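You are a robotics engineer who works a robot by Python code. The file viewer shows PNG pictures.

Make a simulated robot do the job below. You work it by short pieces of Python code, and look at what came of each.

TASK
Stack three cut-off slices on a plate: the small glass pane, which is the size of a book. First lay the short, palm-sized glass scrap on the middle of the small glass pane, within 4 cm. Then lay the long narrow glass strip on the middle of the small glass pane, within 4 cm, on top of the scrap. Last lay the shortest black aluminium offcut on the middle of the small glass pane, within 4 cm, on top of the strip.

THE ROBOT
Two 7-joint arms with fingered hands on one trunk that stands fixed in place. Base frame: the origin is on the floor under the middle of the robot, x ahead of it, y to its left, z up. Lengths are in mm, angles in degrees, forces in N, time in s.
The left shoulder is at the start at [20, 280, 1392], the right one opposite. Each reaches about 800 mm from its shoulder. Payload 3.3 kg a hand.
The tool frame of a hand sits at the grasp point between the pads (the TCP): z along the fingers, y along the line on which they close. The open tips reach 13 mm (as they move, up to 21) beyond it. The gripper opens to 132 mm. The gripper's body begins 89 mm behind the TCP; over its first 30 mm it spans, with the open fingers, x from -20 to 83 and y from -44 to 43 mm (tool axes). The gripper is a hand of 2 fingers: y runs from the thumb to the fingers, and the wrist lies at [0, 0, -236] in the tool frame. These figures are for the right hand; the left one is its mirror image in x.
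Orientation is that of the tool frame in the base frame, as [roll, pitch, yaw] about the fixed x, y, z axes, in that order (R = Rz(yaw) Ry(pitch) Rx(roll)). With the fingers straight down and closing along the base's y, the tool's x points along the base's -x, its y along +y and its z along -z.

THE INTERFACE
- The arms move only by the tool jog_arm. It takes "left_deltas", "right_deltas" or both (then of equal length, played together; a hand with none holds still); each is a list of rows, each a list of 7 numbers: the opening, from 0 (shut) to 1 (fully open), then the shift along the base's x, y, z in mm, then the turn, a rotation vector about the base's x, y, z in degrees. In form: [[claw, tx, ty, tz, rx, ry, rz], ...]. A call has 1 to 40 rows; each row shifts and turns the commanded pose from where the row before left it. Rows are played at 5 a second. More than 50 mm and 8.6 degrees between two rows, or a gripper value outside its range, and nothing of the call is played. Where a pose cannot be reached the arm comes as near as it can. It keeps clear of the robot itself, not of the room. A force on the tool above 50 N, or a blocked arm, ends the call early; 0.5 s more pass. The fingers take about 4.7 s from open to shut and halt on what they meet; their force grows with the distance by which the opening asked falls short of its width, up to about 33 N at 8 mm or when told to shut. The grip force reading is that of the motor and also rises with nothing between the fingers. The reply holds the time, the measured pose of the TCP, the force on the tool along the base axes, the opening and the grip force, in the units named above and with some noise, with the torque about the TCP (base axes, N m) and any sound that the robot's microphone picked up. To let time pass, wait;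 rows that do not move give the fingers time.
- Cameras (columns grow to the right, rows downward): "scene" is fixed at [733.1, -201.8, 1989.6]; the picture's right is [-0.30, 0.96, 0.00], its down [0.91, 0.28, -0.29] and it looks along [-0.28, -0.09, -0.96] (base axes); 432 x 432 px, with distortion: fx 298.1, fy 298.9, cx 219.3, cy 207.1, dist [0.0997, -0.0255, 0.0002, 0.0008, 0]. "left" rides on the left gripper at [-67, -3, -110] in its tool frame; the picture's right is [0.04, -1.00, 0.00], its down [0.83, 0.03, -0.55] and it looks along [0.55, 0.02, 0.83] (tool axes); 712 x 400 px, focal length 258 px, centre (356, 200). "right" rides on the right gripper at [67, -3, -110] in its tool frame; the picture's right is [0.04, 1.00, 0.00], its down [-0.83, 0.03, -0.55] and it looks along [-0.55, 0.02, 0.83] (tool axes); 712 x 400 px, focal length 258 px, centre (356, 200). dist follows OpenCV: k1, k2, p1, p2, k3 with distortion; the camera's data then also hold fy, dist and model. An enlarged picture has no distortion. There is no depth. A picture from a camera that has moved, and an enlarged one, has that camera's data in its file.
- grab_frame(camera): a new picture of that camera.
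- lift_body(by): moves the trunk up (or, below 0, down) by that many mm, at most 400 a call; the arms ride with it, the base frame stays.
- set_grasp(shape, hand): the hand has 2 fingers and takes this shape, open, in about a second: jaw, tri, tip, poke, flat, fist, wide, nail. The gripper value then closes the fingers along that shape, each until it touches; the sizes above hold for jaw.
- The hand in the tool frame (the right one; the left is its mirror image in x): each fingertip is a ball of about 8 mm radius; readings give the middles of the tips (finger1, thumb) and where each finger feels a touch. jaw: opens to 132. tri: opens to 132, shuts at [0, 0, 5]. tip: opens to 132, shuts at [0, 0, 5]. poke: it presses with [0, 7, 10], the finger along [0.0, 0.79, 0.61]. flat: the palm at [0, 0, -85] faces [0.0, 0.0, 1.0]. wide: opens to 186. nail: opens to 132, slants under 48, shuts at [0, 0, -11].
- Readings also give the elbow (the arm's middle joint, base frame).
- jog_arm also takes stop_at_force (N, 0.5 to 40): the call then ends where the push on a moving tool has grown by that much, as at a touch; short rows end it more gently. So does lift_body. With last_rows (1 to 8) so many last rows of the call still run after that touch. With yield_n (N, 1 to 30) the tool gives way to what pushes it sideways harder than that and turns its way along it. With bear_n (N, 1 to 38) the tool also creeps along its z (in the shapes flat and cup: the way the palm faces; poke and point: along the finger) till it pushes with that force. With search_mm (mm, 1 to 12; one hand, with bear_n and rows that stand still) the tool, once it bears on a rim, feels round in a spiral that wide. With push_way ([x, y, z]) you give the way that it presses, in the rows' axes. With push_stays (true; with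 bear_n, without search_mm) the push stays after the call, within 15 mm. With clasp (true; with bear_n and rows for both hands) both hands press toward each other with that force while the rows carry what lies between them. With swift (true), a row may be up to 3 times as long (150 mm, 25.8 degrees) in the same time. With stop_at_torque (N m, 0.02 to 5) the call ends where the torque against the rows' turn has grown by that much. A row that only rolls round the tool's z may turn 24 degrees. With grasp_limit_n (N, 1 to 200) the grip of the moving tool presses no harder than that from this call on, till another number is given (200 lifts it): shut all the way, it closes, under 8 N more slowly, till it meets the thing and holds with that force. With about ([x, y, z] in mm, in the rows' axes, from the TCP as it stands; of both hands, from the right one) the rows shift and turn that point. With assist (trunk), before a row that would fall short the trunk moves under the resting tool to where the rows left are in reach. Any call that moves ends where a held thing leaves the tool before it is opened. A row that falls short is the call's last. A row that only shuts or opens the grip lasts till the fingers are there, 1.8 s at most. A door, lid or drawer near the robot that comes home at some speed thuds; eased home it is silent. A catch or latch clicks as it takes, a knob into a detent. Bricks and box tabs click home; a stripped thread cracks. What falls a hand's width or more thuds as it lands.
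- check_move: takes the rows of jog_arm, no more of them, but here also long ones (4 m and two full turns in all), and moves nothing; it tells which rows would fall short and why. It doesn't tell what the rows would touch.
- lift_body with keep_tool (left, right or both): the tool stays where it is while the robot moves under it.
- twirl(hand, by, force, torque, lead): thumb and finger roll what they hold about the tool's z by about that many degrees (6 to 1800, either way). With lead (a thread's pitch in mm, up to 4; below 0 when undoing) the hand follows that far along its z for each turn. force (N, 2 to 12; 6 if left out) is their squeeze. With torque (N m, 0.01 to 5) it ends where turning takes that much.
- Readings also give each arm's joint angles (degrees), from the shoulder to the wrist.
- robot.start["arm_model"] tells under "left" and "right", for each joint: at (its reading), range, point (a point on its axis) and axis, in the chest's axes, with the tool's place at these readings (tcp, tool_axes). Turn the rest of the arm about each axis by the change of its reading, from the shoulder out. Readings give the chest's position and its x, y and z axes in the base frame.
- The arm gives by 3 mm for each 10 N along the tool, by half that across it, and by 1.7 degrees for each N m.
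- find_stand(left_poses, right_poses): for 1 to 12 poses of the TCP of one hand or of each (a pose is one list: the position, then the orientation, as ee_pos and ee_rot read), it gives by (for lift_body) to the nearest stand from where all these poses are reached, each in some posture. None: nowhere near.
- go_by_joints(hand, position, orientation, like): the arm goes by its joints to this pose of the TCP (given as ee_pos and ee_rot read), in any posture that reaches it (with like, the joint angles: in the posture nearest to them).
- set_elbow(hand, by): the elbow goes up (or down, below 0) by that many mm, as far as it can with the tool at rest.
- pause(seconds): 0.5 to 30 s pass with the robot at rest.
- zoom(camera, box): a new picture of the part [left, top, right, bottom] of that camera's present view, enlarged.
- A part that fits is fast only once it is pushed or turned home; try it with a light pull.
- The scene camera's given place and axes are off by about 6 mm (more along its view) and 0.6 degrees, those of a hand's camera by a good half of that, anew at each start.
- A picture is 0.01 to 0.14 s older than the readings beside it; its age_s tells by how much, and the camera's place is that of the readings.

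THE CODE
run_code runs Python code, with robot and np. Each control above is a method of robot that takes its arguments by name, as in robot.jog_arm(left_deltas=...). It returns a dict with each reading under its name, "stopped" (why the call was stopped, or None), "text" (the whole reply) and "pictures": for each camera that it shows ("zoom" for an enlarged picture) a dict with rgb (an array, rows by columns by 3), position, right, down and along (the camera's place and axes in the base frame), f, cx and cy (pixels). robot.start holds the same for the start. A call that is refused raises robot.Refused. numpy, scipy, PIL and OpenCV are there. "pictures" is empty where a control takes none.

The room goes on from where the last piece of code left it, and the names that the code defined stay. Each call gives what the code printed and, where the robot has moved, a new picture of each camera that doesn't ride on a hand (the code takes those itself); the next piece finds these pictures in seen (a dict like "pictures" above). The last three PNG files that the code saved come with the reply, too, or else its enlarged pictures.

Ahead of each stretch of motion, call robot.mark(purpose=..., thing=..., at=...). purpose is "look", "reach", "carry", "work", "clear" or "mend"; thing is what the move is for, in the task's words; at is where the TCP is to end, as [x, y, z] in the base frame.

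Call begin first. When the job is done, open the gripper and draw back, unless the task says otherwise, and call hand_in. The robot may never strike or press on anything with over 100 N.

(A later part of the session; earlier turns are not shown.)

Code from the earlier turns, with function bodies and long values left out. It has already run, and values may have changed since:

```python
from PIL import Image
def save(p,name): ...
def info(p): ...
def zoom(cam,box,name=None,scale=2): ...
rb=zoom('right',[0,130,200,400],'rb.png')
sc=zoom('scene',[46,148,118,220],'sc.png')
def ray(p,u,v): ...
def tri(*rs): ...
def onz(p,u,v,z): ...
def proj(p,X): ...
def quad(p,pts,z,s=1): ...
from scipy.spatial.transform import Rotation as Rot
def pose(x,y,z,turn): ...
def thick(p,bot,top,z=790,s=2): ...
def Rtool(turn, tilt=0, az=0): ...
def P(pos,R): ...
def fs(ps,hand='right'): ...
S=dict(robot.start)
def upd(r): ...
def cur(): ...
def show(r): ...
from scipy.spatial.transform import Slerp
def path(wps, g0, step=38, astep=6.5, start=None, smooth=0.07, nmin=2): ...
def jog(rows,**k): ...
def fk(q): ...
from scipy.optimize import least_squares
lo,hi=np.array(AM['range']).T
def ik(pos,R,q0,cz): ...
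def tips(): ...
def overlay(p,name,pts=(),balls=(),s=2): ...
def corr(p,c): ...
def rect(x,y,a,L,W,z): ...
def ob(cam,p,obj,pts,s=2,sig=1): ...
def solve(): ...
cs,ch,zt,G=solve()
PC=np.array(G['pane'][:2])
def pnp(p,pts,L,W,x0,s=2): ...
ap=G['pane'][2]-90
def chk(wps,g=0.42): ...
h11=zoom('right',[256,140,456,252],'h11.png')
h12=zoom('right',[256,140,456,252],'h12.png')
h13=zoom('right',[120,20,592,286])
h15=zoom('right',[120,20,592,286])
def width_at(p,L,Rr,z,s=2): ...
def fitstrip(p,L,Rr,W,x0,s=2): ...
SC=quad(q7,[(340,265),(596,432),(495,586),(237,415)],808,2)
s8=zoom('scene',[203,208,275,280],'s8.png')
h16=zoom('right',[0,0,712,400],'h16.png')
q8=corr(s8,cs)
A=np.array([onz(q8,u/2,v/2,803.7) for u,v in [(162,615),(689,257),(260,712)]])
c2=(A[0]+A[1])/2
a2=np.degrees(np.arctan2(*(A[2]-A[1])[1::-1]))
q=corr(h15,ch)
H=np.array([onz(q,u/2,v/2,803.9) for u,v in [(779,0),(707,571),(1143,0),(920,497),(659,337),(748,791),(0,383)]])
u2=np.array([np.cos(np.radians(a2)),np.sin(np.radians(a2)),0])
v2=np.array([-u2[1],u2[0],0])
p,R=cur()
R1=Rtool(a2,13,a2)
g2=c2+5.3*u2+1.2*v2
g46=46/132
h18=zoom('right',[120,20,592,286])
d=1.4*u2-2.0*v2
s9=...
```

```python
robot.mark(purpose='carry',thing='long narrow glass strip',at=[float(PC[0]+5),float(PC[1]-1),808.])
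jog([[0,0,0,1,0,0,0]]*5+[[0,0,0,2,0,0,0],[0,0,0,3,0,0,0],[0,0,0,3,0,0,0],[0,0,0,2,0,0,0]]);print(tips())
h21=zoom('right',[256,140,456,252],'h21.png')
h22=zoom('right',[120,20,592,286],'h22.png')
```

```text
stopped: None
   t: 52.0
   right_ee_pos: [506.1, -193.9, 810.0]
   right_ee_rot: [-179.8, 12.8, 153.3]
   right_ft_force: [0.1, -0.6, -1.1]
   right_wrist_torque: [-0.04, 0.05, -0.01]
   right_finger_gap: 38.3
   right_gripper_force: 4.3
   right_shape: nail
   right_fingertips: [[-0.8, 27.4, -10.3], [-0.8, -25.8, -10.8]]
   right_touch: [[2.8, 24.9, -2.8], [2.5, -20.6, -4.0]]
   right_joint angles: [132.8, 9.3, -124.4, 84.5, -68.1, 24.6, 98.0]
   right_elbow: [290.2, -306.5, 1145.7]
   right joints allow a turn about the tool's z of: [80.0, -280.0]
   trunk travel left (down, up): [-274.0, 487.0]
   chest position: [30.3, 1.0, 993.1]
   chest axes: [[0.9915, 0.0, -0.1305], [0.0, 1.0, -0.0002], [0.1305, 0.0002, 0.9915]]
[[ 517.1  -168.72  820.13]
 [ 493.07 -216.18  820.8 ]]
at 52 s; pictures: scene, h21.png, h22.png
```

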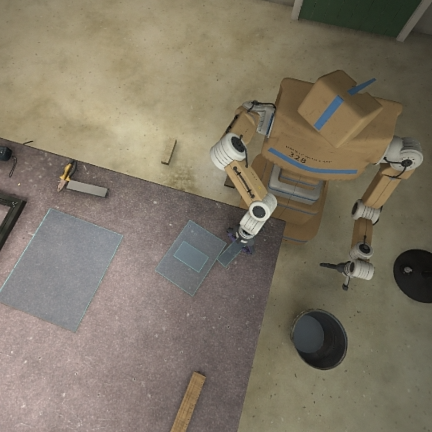

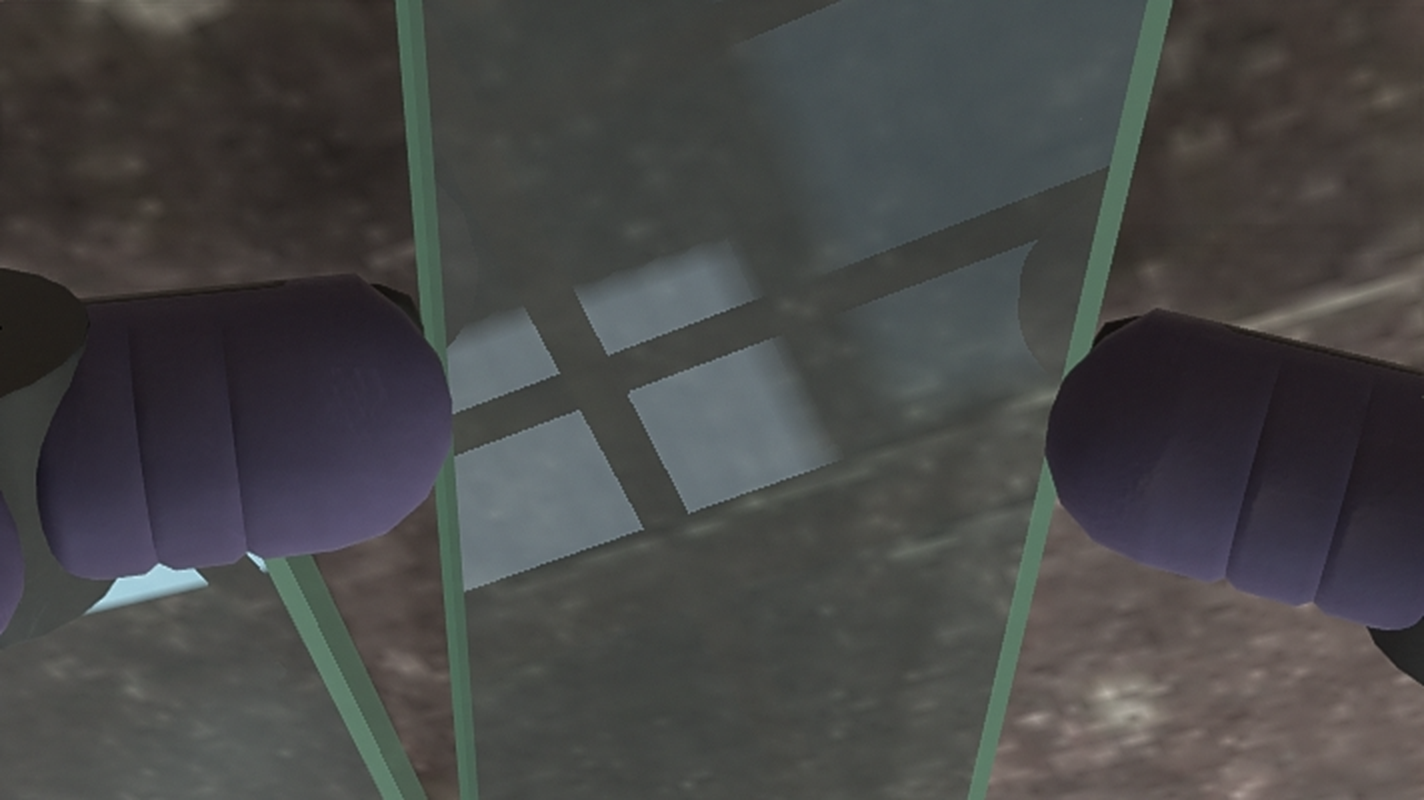

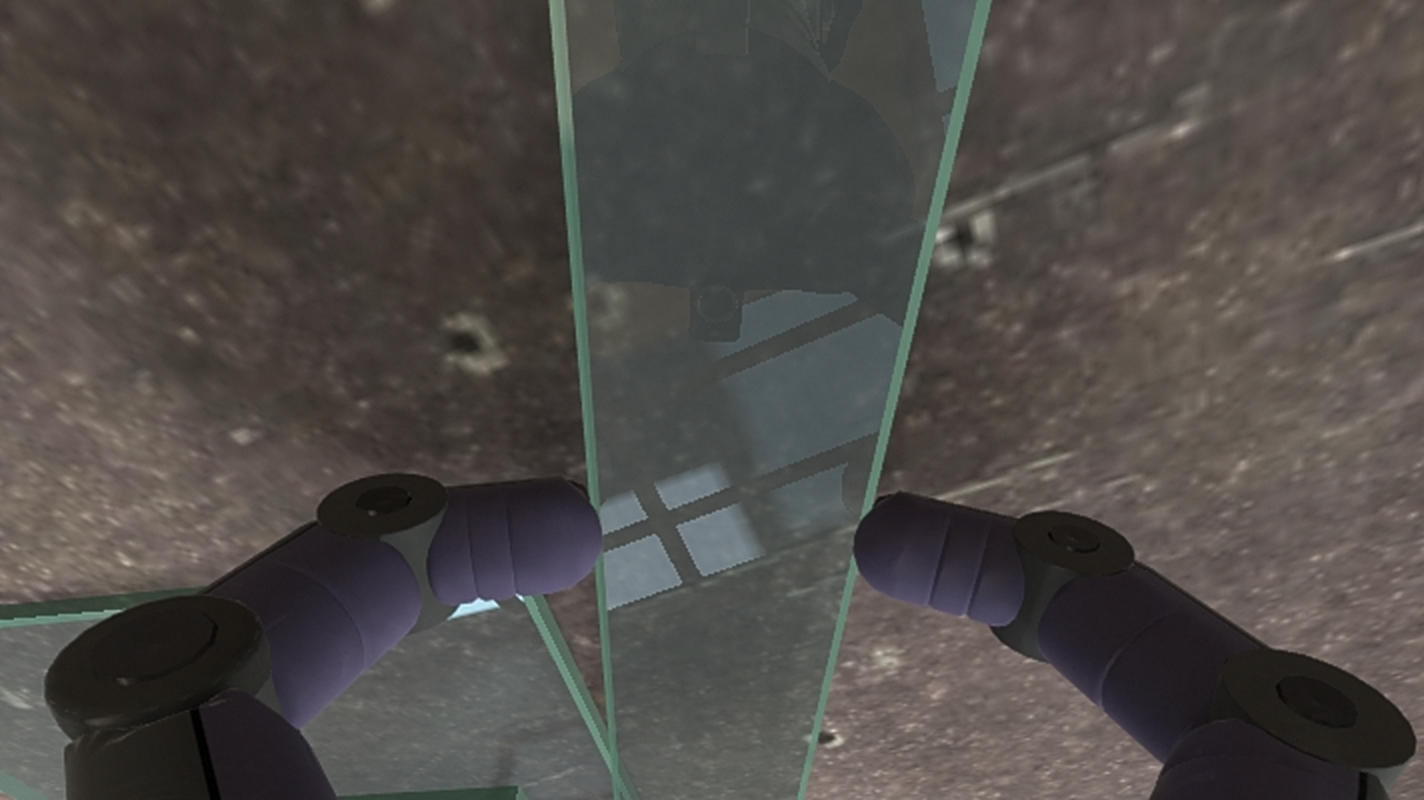

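```python
jog([[0,0,0,1,0,0,0],[0,0,0,2,0,0,0],[0,0,0,2,0,0,0],[0,0,0,2,0,0,0],[0,0,0,1,0,0,0]],grasp_limit_n=10);print(tips())
h23=zoom('right',[256,140,456,252],'h23.png')
```

```text
stopped: None
   t: 53.5
   right_ee_pos: [505.6, -192.8, 818.2]
   right_ee_rot: [-179.8, 12.8, 153.3]
   right_ft_force: [0.7, -0.2, -1.1]
   right_wrist_torque: [-0.03, -0.03, -0.02]
   right_finger_gap: 37.7
   right_gripper_force: 10.3
   right_shape: nail
   right_fingertips: [[-0.8, 27.4, -10.3], [-0.8, -25.8, -10.8]]
   right_touch: [[1.6, 23.4, -2.3], [1.6, -21.7, -3.6]]
   right_joint angles: [133.8, 9.2, -124.2, 83.9, -68.9, 25.7, 97.2]
   right_elbow: [288.3, -303.7, 1152.2]
   right joints allow a turn about the tool's z of: [80.0, -280.0]
   trunk travel left (down, up): [-274.0, 487.0]
   chest position: [30.3, 1.0, 993.1]
   chest axes: [[0.9915, 0.0, -0.1304], [0.0, 1.0, -0.0002], [0.1304, 0.0002, 0.9915]]
[[ 516.6  -167.62  828.33]
 [ 492.57 -215.08  829.  ]]
at 53 s; pictures: scene, h23.png
```

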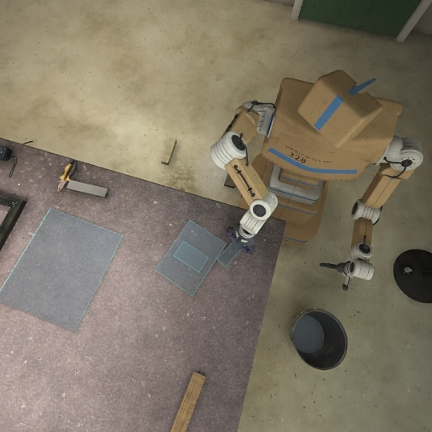

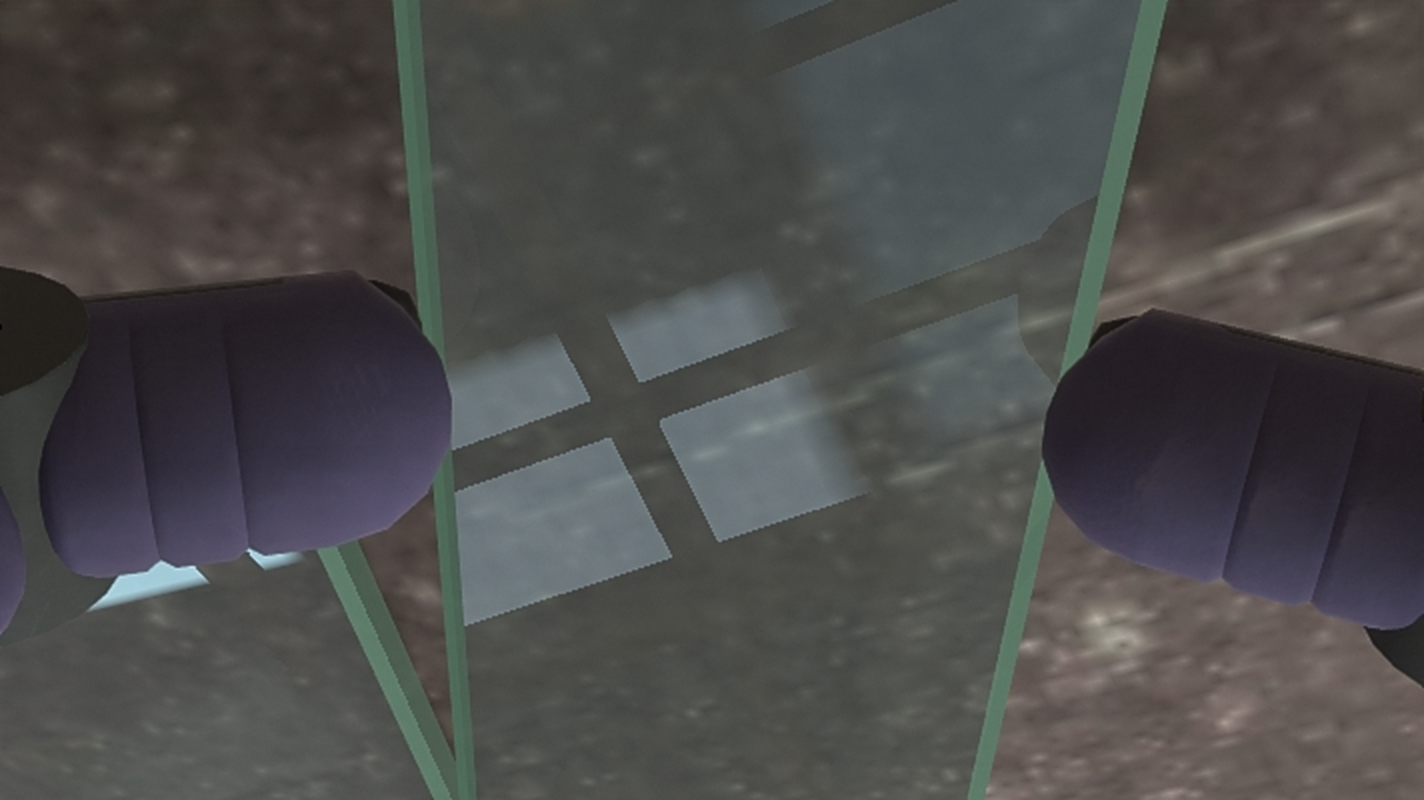

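```python
p,R=cur();offs=np.array([4.8,1.2,-3.0])
R2=Rtool(ap,12.5,ap)
CT=(PC+SC.mean(0)[:2])/2
tp=np.r_[CT,0]-R2.apply(offs);tp[2]=819.5
rows=path([(p+(tp-p)*0.15+[0,0,1.5],Slerp([0,1],Rot.concatenate([R,R2]))(0.15),0),(tp,R2,0)],0,step=10,astep=2)
c=robot.check_move(right_deltas=rows+[[0,0,0,-12,0,0,0]])['text'];print(c);assert 'every row' in c
jog(rows);print(tp)
h24=zoom('right',[120,40,592,306]);overlay(corr(h24,ch),'h24.png')
s10=zoom('scene',[150,215,235,300]);overlay(corr(s10,cs),'s10.png',pts=rect(*CT,ap+180,209.4,44.5,828))
```

```text
every row is in reach
right fingertips at the last pose, as now bent (base frame): [[614.0, -329.0, 819.0], [599.0, -382.0, 819.0]]
stopped: None
   t: 59.1
   right_ee_pos: [609.9, -359.0, 821.2]
   right_ee_rot: [179.8, 12.8, 164.0]
   right_ft_force: [-0.1, -0.4, -1.6]
   right_wrist_torque: [0.04, 0.02, 0.02]
   right_finger_gap: 38.0
   right_gripper_force: 10.2
   right_shape: nail
   right_fingertips: [[-0.1, 27.5, -10.5], [-0.8, -25.8, -10.8]]
   right_touch: [[2.0, 22.9, -2.7], [2.2, -22.0, -3.1]]
   right_joint angles: [119.5, 9.1, -144.0, 30.1, -69.6, 46.4, 40.7]
   right_elbow: [323.1, -311.1, 1080.1]
   right joints allow a turn about the tool's z of: [130.0, -220.0]
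   trunk travel left (down, up): [-274.0, 487.0]
   chest position: [31.1, -0.5, 991.6]
   chest axes: [[0.9914, 0.0, -0.131], [0.0, 1.0, 0.0003], [0.131, -0.0003, 0.9914]]
[ 607.68 -358.12  819.5 ]
at 59 s; pictures: scene, h24.png, s10.png
```

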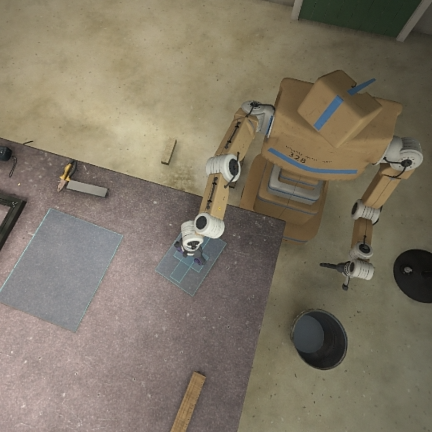

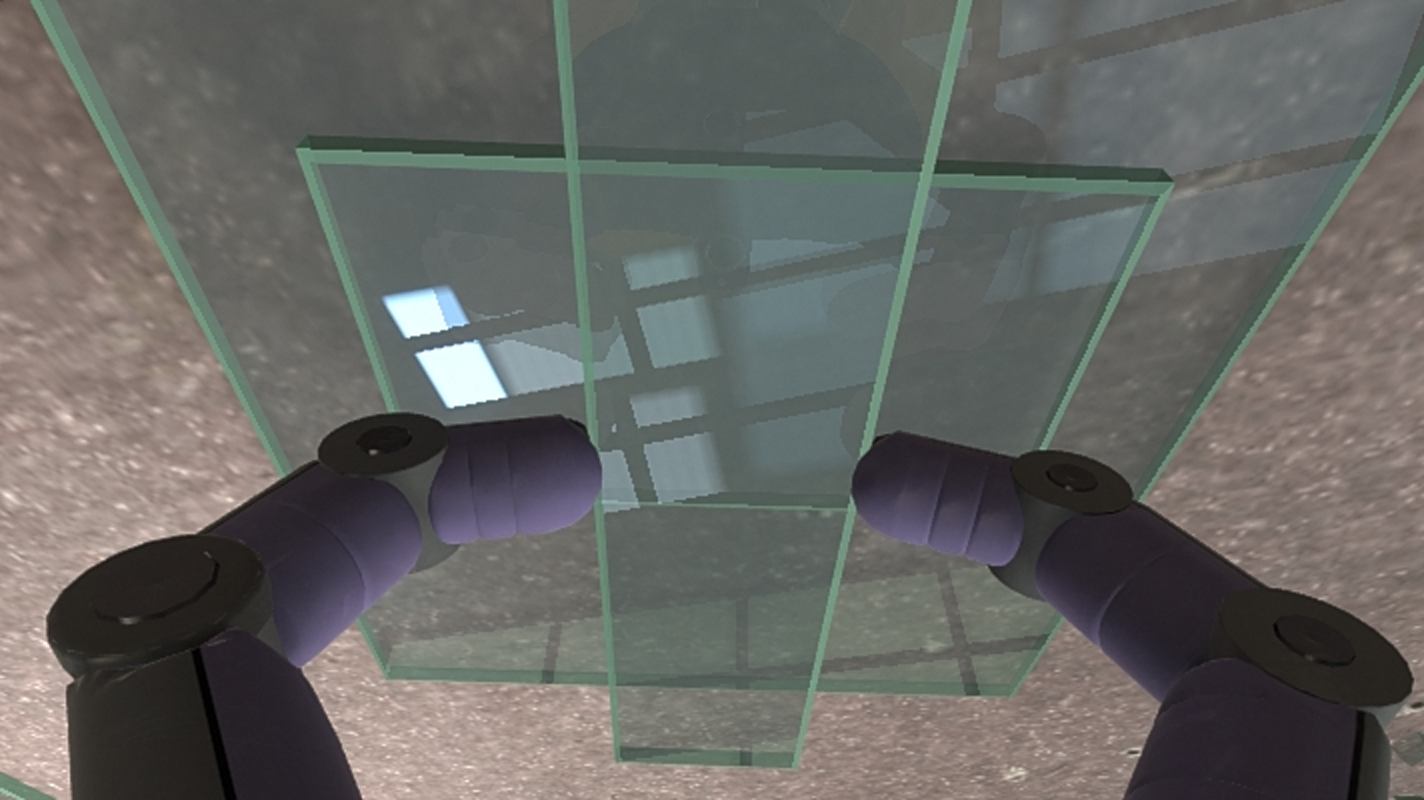

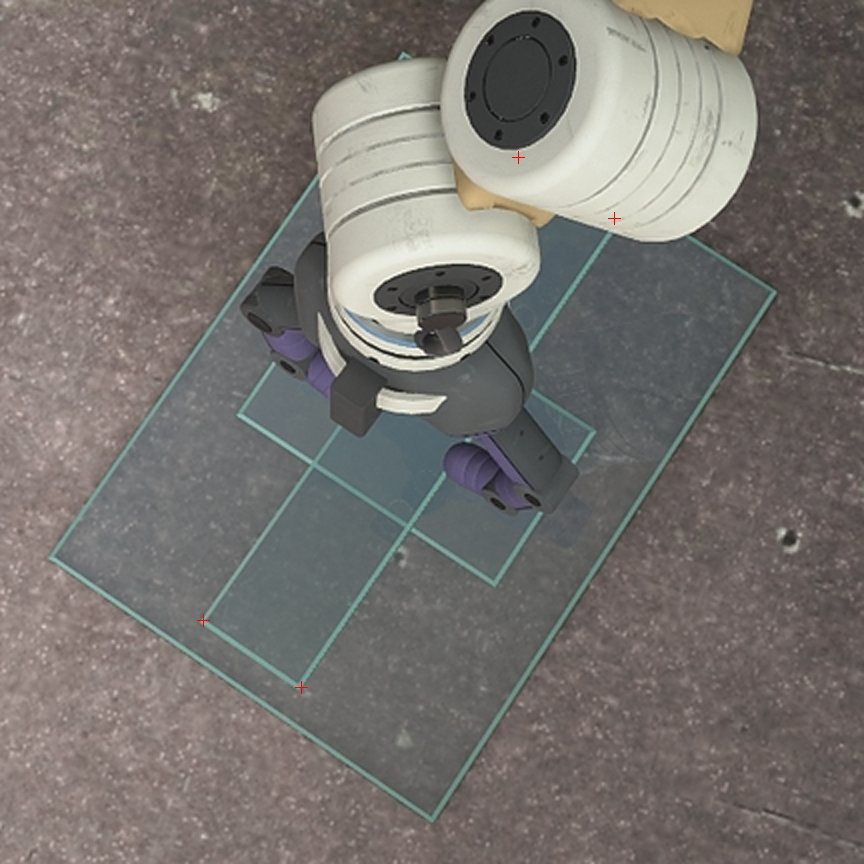

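```python
jog([[0,0,0,-3,0,0,0]]*2+[[0,0,0,-2,0,0,0]]+[[0,0,0,-1,0,0,0]]*6,stop_at_force=3);print(tips())
h25=zoom('right',[120,40,592,306],'h25.png')
```

```text
stopped: stopped in row 7 (right hand): the force on the tool changed by as much as was asked; the commanded pose now lies on the row's line, as far along as the tool got
   t: 61.0
   right_ee_pos: [608.3, -357.1, 811.6]
   right_ee_rot: [179.8, 12.8, 164.0]
   right_ft_force: [-0.4, 0.5, 1.9]
   right_wrist_torque: [-0.01, 0.01, 0.02]
   right_finger_gap: 38.1
   right_gripper_force: 9.6
   right_shape: nail
   right_fingertips: [[0.7, 27.3, -10.9], [-0.8, -25.8, -10.8]]
   right_touch: [[3.0, 22.7, -3.0], [3.1, -22.4, -2.9]]
   right_joint angles: [118.8, 10.0, -141.1, 31.0, -70.2, 43.3, 40.5]
   right_elbow: [323.4, -312.7, 1074.6]
   right joints allow a turn about the tool's z of: [140.0, -220.0]
   trunk travel left (down, up): [-274.0, 487.0]
   chest position: [30.8, -0.4, 991.7]
   chest axes: [[0.9914, 0.0, -0.1307], [0.0, 1.0, 0.0002], [0.1307, -0.0002, 0.9914]]
   stopped in row 7 (right hand): the force on the tool changed by as much as was asked; the commanded pose now lies on the row's line, as far along as the tool got
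[[ 612.82 -330.03  822.17]
 [ 599.65 -381.5   822.22]]
at 61 s; pictures: scene, h25.png
```

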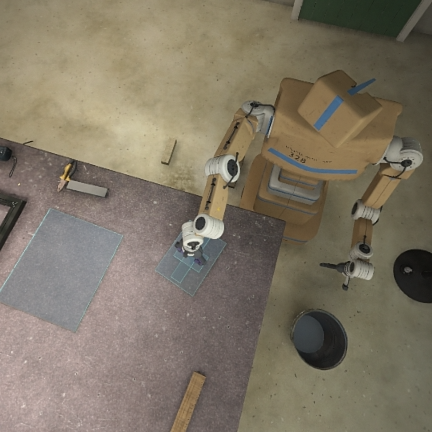

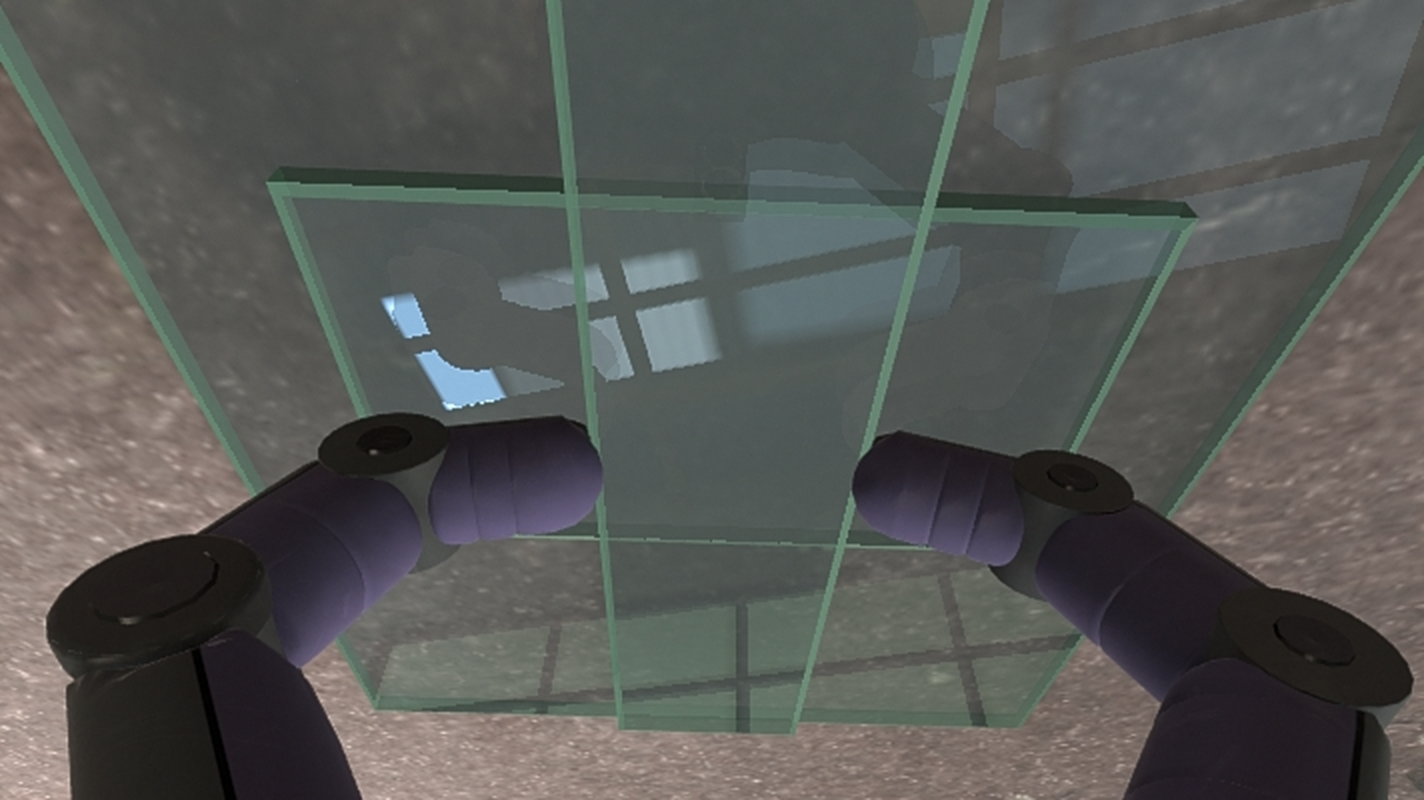

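```python
qc=corr(sc,cs)
for a_,b_ in [((722,485),(26,160)),((687,585),(87,231)),((741,502),(65,141)),((705,602),(125,211))]:
    print(tri(ray(qc,a_[0]/2,a_[1]/2),ray(corr(rb,ch),b_[0]/2,b_[1]/2)))
OC=quad(qc,[(287,384),(722,485),(687,585),(246,482)],816,2);oc=OC.mean(0);ao=-86.3
p,R=cur()
for tilt in (45,50,55,60):
  for dy in (0,15,30):
    Ro=Rtool(ao+180,tilt,ao);go=np.array([oc[0]-dy*0.06,oc[1]+dy,810])-Ro.apply([0,0,11])
    Rm=Slerp([0,1],Rot.concatenate([R,Ro]))(0.5);Rf=Rtool(ap+180,tilt,ap)
    print(tilt,dy,chk([(p+[-15,0,45],R),([540,-580,890],Rm),(go+[0,25,50],Ro),(go,Ro),(go+[0,15,45],Ro),(np.r_[CT,865],Rf),(np.r_[CT,828],Rf)]))
```

```text
(array([ 440. , -772.8,  816. ]), [0.9, 0.9])
(array([ 476.6, -770. ,  816.2]), [0.4, 0.4])
(array([ 439.6, -772.1,  800.4]), [0.4, 0.4])
(array([ 476.9, -769.7,  799.8]), [0.2, 0.2])
[[ 449.   -932.27  816.  ]
 [ 439.27 -773.55  816.  ]
 [ 476.28 -770.45  816.  ]
 [ 486.19 -930.05  816.  ]] 
 centre [ 462.69 -851.58  816.  ] len [159.02  37.14 159.9   37.25] ang [  93.51    4.78  -86.45 -176.58]
45 0 right hand would fall short: row 2, 3, 4, 5, 6 (row 2: joint 3 at its end (1 is at the shoulder); short by 226.0 mm and 58.0 degrees; another posture of the arm reaches the last pose; with assist the robot looks for a place from which the rows are in reach)
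45 15 right hand would fall short: row 2, 3, 4, 5, 6 (row 2: joint 3 at its end (1 is at the shoulder); short by 226.0 mm and 58.0 degrees; another posture of the arm reaches the last pose; with assist the robot looks for a place from which the rows are in reach)
45 30 right hand would fall short: row 2, 3, 4, 5, 6 (row 2: joint 3 at its end (1 is at the shoulder); short by 226.0 mm and 58.0 degrees; another posture of the arm reaches the last pose; with assist the robot looks for a place from which the rows are in reach)
50 0 right hand would fall short: row 2, 3, 4, 5, 6 (row 2: joint 3 at its end (1 is at the shoulder); short by 226.0 mm and 59.0 degrees; another posture of the arm reaches the last pose; with assist the robot looks for a place from which the rows are in reach)
50 15 right hand would fall short: row 2, 3, 4, 5, 6 (row 2: joint 3 at its end (1 is at the shoulder); short by 226.0 mm and 59.0 degrees; another posture of the arm reaches the last pose; with assist the robot looks for a place from which the rows are in reach)
50 30 right hand would fall short: row 2, 3, 4, 5, 6 (row 2: joint 3 at its end (1 is at the shoulder); short by 226.0 mm and 59.0 degrees; another posture of the arm reaches the last pose; with assist the robot looks for a place from which the rows are in reach)
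55 0 right hand would fall short: row 2, 3, 4, 5, 6 (row 2: joint 3 at its end (1 is at the shoulder); short by 227.0 mm and 60.0 degrees; another posture of the arm reaches the last pose; with assist the robot looks for a place from which the rows are in reach)
55 15 right hand would fall short: row 2, 3, 4, 5, 6 (row 2: joint 3 at its end (1 is at the shoulder); short by 227.0 mm and 60.0 degrees; another posture of the arm reaches the last pose; with assist the robot looks for a place from which the rows are in reach)
55 30 right hand would fall short: row 2, 3, 4, 5, 6 (row 2: joint 3 at its end (1 is at the shoulder); short by 227.0 mm and 60.0 degrees; another posture of the arm reaches the last pose; with assist the robot looks for a place from which the rows are in reach)
60 0 right hand would fall short: row 2, 3, 4, 5, 6 (row 2: joint 3 at its end (1 is at the shoulder); short by 227.0 mm and 62.0 degrees; another posture of the arm reaches the last pose; with assist the robot looks for a place from which the rows are in reach)
60 15 right hand would fall short: row 2, 3, 4, 5, 6 (row 2: joint 3 at its end (1 is at the shoulder); short by 227.0 mm and 62.0 degrees; another posture of the arm reaches the last pose; with assist the robot looks for a place from which the rows are in reach)
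60 30 right hand would fall short: row 2, 3, 4, 5, 6 (row 2: joint 3 at its end (1 is at the shoulder); short by 227.0 mm and 62.0 degrees; another posture of the arm reaches the last pose; with assist the robot looks for a place from which the rows are in reach)
at 61 s; pictures: scene
```

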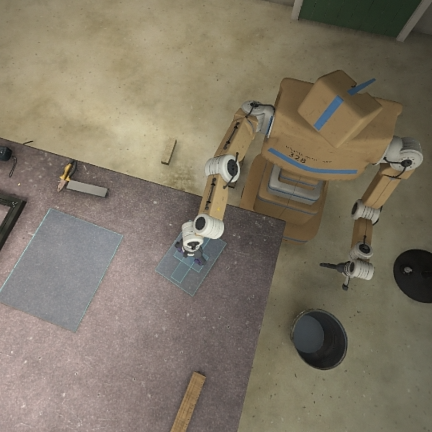

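```python
def ik2(pos,R,q0):
    CA=np.array(S['chest axes']).T;C=np.array(S['chest position'])
    def f(q):
        p,M,_=fk(q)
        return np.r_[CA@p+C-pos,5*(Rot.from_matrix(CA@M)*R.inv()).as_rotvec(degrees=True),0.01*(q-q0)]
    r=least_squares(f,np.clip(q0,lo+.1,hi-.1),bounds=(lo,hi))
    return r.x.round(0),round(np.linalg.norm(r.fun[:6]),1),(CA@fk(r.x)[2][3]+C).round(0)
p,R=cur()
for tilt in (45,50,55,60):
  for dy in (0,15,30):
    Ro=Rtool(ao+180,tilt,ao);go=np.array([oc[0]-dy*0.06,oc[1]+dy,810])-Ro.apply([0,0,11])
    Rf=Rtool(ap+180,tilt,ap)
    print(tilt,dy,ik2(go,Ro,np.array([115,55,-110,40,-50,-10,-100.])),'\n    ',chk([(p+[-10,0,40],Rtool(ap,18,ap)),([560,-520,885],Rtool(20,38,-38)),([490,-700,885],Rtool(60,50,-65)),(go+[0,25,50],Ro),(go,Ro),(go+[0,15,45],Ro),([540,-600,875],Rtool(130,tilt,-50)),(np.r_[CT,865],Rf),(np.r_[CT,828],Rf)])[:200])
```

```text
45 0 (array([  98.,   51.,  -60.,   11.,  -41.,  -53., -172.]), np.float64(16.8), array([ 246., -492., 1007.])) 
     right hand would fall short: row 4, 5, 6 (row 4: joint 3 at its end (1 is at the shoulder); short by 31.0 mm and 10.0 degrees; another posture of the arm reaches the last pose; with assist the robot l
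45 15 (array([  98.,   50.,  -58.,   11.,  -41.,  -55., -172.]), np.float64(7.9), array([ 250., -488., 1009.])) 
     right hand would fall short: row 4, 5, 6 (row 4: joint 3 at its end (1 is at the shoulder); short by 19.0 mm and 7.0 degrees; another posture of the arm reaches the last pose; with assist the robot lo
45 30 (array([ 100.,   48.,  -61.,    7.,  -43.,  -54., -171.]), np.float64(0.0), array([ 259., -479., 1015.])) 
     right hand would fall short: row 4, 5, 6 (row 4: joint 3 at its end (1 is at the shoulder); short by 9.0 mm and 4.0 degrees; another posture of the arm reaches the last pose; with assist the robot loo
50 0 (array([  96.,   50.,  -62.,   11.,  -36.,  -52., -172.]), np.float64(5.6), array([ 252., -487.,  999.])) 
     right hand would fall short: row 4, 5, 6 (row 4: joint 3 at its end (1 is at the shoulder); short by 18.0 mm and 6.0 degrees; another posture of the arm reaches the last pose; with assist the robot lo
50 15 (array([  99.,   48.,  -69.,    9.,  -42.,  -50., -165.]), np.float64(0.0), array([ 260., -478., 1006.])) 
     every row is in reach
50 30 (array([ 102.,   46.,  -88.,   10.,  -55.,  -40., -146.]), np.float64(0.0), array([ 267., -469., 1011.])) 
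     every row is in reach
55 0 (array([  96.,   48.,  -76.,   10.,  -39.,  -47., -161.]), np.float64(0.0), array([ 261., -478.,  994.])) 
     every row is in reach
55 15 (array([ 101.,   46.,  -98.,   11.,  -52.,  -36., -139.]), np.float64(0.0), array([ 268., -469., 1000.])) 
     every row is in reach
55 30 (array([ 107.,   45., -126.,   23.,  -61.,  -21., -115.]), np.float64(0.0), array([ 267., -470., 1011.])) 
     every row is in reach
60 0 (array([  98.,   46., -101.,   12.,  -48.,  -36., -137.]), np.float64(0.0), array([ 268., -470.,  988.])) 
     every row is in reach
60 15 (array([ 104.,   46., -126.,   23.,  -57.,  -24., -114.]), np.float64(0.0), array([ 266., -472., 1000.])) 
     every row is in reach
60 30 (array([ 108.,   48., -128.,   33.,  -61.,  -29., -108.]), np.float64(0.0), array([ 256., -481., 1013.])) 
     every row is in reach
at 61 s; pictures: scene
```

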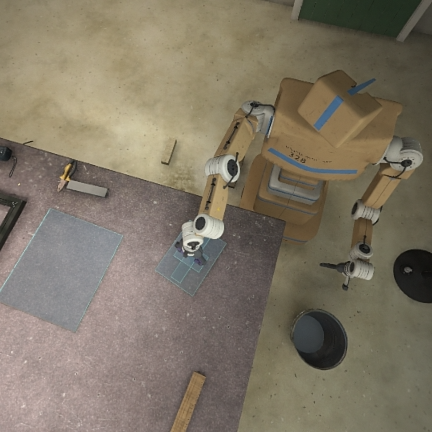

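```python
p,R=cur();w1=p+[-10,0,45]
robot.mark(purpose='clear',thing='long narrow glass strip',at=[float(v) for v in w1])
g47=47/132
jog([[g47,0,0,0,0,0,0]]*2+path([(p+[0,0,10],R,g47),(w1,Rtool(ap,18,ap),0.45)],g47,step=14,astep=3))
show(upd(robot.set_grasp(shape='jaw',hand='right')))
h26=zoom('right',[0,0,712,400],'h26.png')
Ro=Rtool(ao+180,57,ao);uo=np.array([np.cos(np.radians(ao)),np.sin(np.radians(ao)),0]);vo=np.array([-uo[1],uo[0],0])
go=np.r_[oc[:2],810.5]-7*uo-Ro.apply([0,0,11]);print(go)
rows=path([([560,-520,885],Rtool(20,38,-38),0.8),([490,-700,885],Rtool(62,51,-66),0.58),(go-32*uo+[0,0,42],Ro,0.47)],1,step=36,astep=7.5)
print(len(rows),robot.check_move(right_deltas=rows+[[0.47,*map(float,32*uo+[0,0,-42]),0,0,0]])['text'])
```

```text
stopped: None
   t: 64.3
   right_ee_pos: [599.0, -357.4, 856.7]
   right_ee_rot: [-179.8, 17.7, 164.2]
   right_ft_force: [0.1, -0.6, 0.8]
   right_wrist_torque: [0.01, 0.03, 0.0]
   right_finger_gap: 58.8
   right_gripper_force: 0.1
   right_shape: nail
   right_fingertips: [[-0.2, 36.8, -2.8], [0.0, -37.9, -3.9]]
   right_joint angles: [126.5, 19.0, -124.4, 47.6, -77.3, 24.2, 43.0]
   right_elbow: [299.0, -354.2, 1113.2]
   right joints allow a turn about the tool's z of: [130.0, -230.0]
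   trunk travel left (down, up): [-274.0, 487.0]
   chest position: [30.8, -0.6, 991.7]
   chest axes: [[0.9914, 0.0, -0.1307], [0.0, 1.0, 0.0004], [0.1307, -0.0004, 0.9914]]
stopped: None
   t: 65.2
   right_ee_pos: [599.1, -357.6, 856.8]
   right_ee_rot: [-179.8, 17.7, 164.2]
   right_ft_force: [-0.2, -0.2, 0.0]
   right_wrist_torque: [0.01, -0.03, -0.01]
   right_finger_gap: 125.5
   right_gripper_force: 0.1
   right_shape: jaw
   right_fingertips: [[-0.5, 74.6, 4.8], [-0.6, -74.3, 5.3]]
   right_joint angles: [126.5, 19.0, -124.4, 47.5, -77.3, 24.2, 43.0]
   right_elbow: [299.0, -354.2, 1113.2]
   trunk travel left (down, up): [-274.0, 487.0]
   chest position: [30.8, -0.6, 991.7]
   chest axes: [[0.9914, 0.0001, -0.1307], [0.0, 1.0, 0.0004], [0.1307, -0.0004, 0.9914]]
[ 461.64 -835.39  816.49]
21 every row is in reach
right fingertips at the last pose, as now bent (base frame): [[388.0, -844.0, 814.0], [536.0, -834.0, 814.0]]
at 65 s; pictures: scene, h26.png
```

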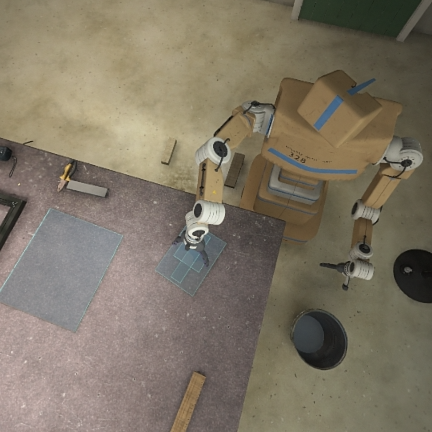

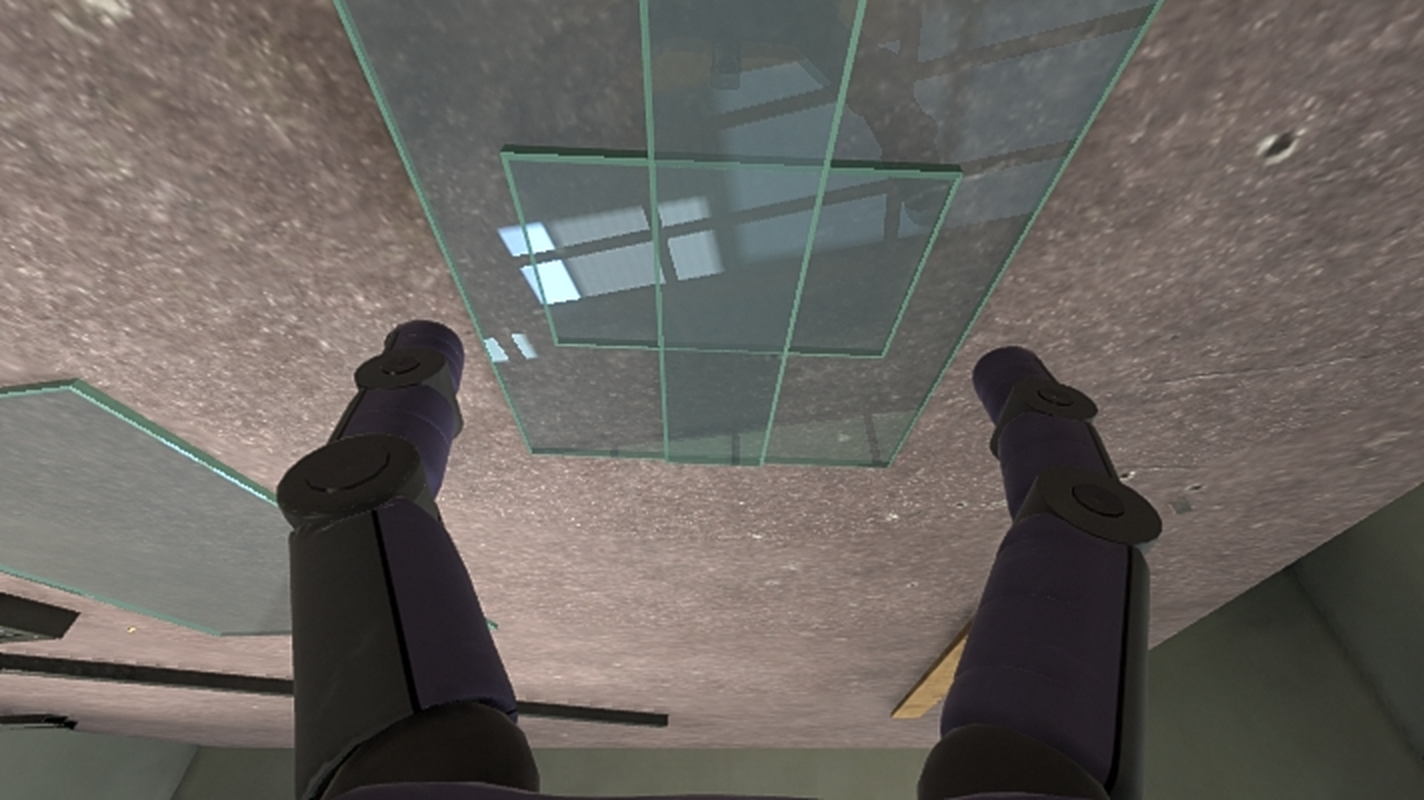

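```python
far=zoom('right',[0,285,180,386],'far.png')
HP=np.array([[x,y,z] for x in(-56,83) for y in(-44,44) for z in(-89,-130)]+[[x,y,z] for x in(-12,12) for y in(-83,83) for z in(-40,21)])
def lowest(rows):
    p,R=cur();m=[]
    for r in rows:
        p=p+r[1:4];R=Rot.from_rotvec(r[4:],degrees=True)*R;m.append((p+R.apply(HP))[:,2].min())
    return np.array(m)
print(lowest(rows));assert lowest(rows).min()>825
robot.mark(purpose='reach',thing='shortest black aluminium offcut',at=[float(v) for v in go])
jog(rows,grasp_limit_n=18);print(tips())
h27=zoom('right',[0,0,712,400]);overlay(corr(h27,ch),'h27.png',pts=OC,balls=tips())
s11=zoom('scene',[46,148,118,220]);overlay(corr(s11,cs),'s11.png',pts=OC,balls=tips())
```

```text
[832.   830.18 827.67 825.36 823.24 821.01 818.45 816.9  815.62 814.88
 812.89 812.08 812.19 812.7  815.28 818.39 821.97 826.26 831.25 835.1
 836.99]
Traceback (most recent call last):
  File "code40", line 9, in <module>
    print(lowest(rows));assert lowest(rows).min()>825
                               ^^^^^^^^^^^^^^^^^^^^^^
AssertionError
at 65 s; pictures: far.png
```

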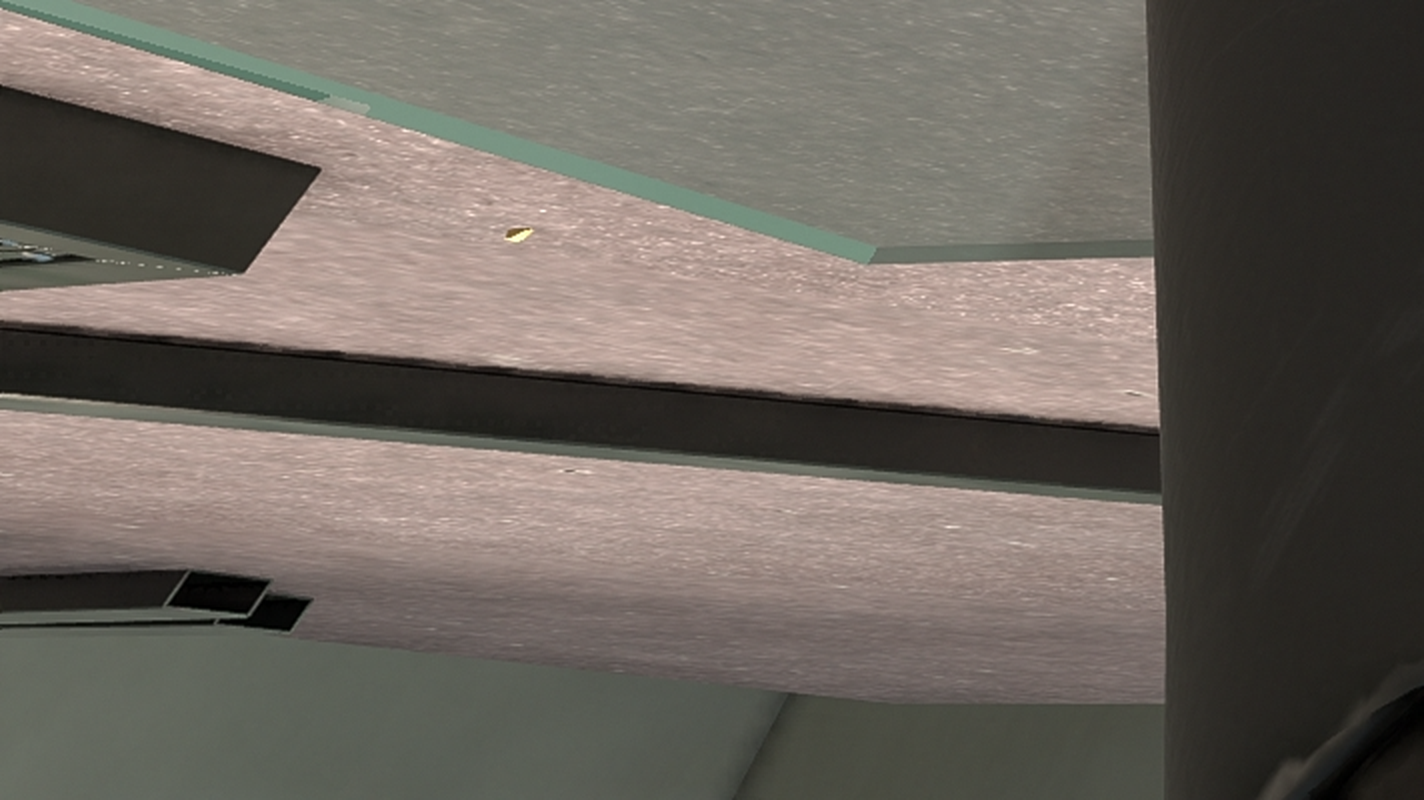

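```python
qf=corr(far,ch);print([onz(qf,u/2,v/2,799.7) for u,v in [(0,575),(189,569),(271,579),(313,598)]])
q=corr(h16,ch);print([onz(q,u/2,v/2,799.7) for u,v in [(35,706),(168,717),(232,727)]])
Image.fromarray(np.asarray(h16['rgb']).astype(np.uint8)[300:400,0:180]).resize((1440,800),Image.LANCZOS).save('c16.png')
rows=path([([555,-510,905],Rtool(20,38,-38),0.75),([485,-690,905],Rtool(62,51,-66),0.55),(go-32*uo+[0,0,42],Ro,0.47)],1,step=36,astep=7.5)
c=robot.check_move(right_deltas=rows+[[0.47,*map(float,32*uo+[0,0,-42]),0,0,0]])['text'];print(c)
print(lowest(rows));assert lowest(rows).min()>825 and 'every row' in c
robot.mark(purpose='reach',thing='shortest black aluminium offcut',at=[float(v) for v in go])
jog(rows,grasp_limit_n=18);print(tips())
h27=zoom('right',[0,0,712,400]);overlay(corr(h27,ch),'h27.png',pts=OC,balls=tips())
s11=zoom('scene',[46,148,118,220]);overlay(corr(s11,cs),'s11.png',pts=OC,balls=tips())
```

```text
[array([ 1473.09, -2287.76,   799.7 ]), array([ 1461.15, -2111.27,   799.7 ]), array([ 1499.52, -2109.18,   799.7 ]), array([ 1573.52, -2193.78,   799.7 ])]
[array([ 1096.41, -2088.3 ,   799.7 ]), array([ 1318.81, -2021.05,   799.7 ]), array([ 1548.2 , -2151.43,   799.7 ])]
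every row is in reach
right fingertips at the last pose, as now bent (base frame): [[388.0, -844.0, 814.0], [536.0, -834.0, 814.0]]
[833.12 833.68 834.56 835.62 836.75 837.38 836.87 836.41 835.52 834.86
 832.87 831.98 831.73 831.19 831.74 832.02 832.32 833.21 834.78 836.23
 836.99]
stopped: None
   t: 70.7
   right_ee_pos: [458.5, -802.6, 857.7]
   right_ee_rot: [-179.8, -56.8, -86.6]
   right_ft_force: [-0.1, -0.1, 0.8]
   right_wrist_torque: [0.01, -0.04, 0.01]
   right_finger_gap: 63.0
   right_gripper_force: 0.0
   right_shape: jaw
   right_fingertips: [[-0.4, 39.3, 6.3], [-0.3, -40.0, 4.6]]
   right_joint angles: [117.9, 48.9, -129.1, 36.8, -68.4, -27.5, -109.7]
   right_elbow: [247.9, -486.1, 1047.1]
   right joints allow a turn about the tool's z of: [360.0, -70.0]
   trunk travel left (down, up): [-274.0, 487.0]
   chest position: [30.6, -1.3, 990.9]
   chest axes: [[0.9915, 0.0002, -0.1302], [0.0, 1.0, 0.0016], [0.1302, -0.0016, 0.9915]]
[[ 419.6  -810.09  853.84]
 [ 498.66 -803.79  855.01]]
at 71 s; pictures: scene, c16.png, h27.png, s11.png
```

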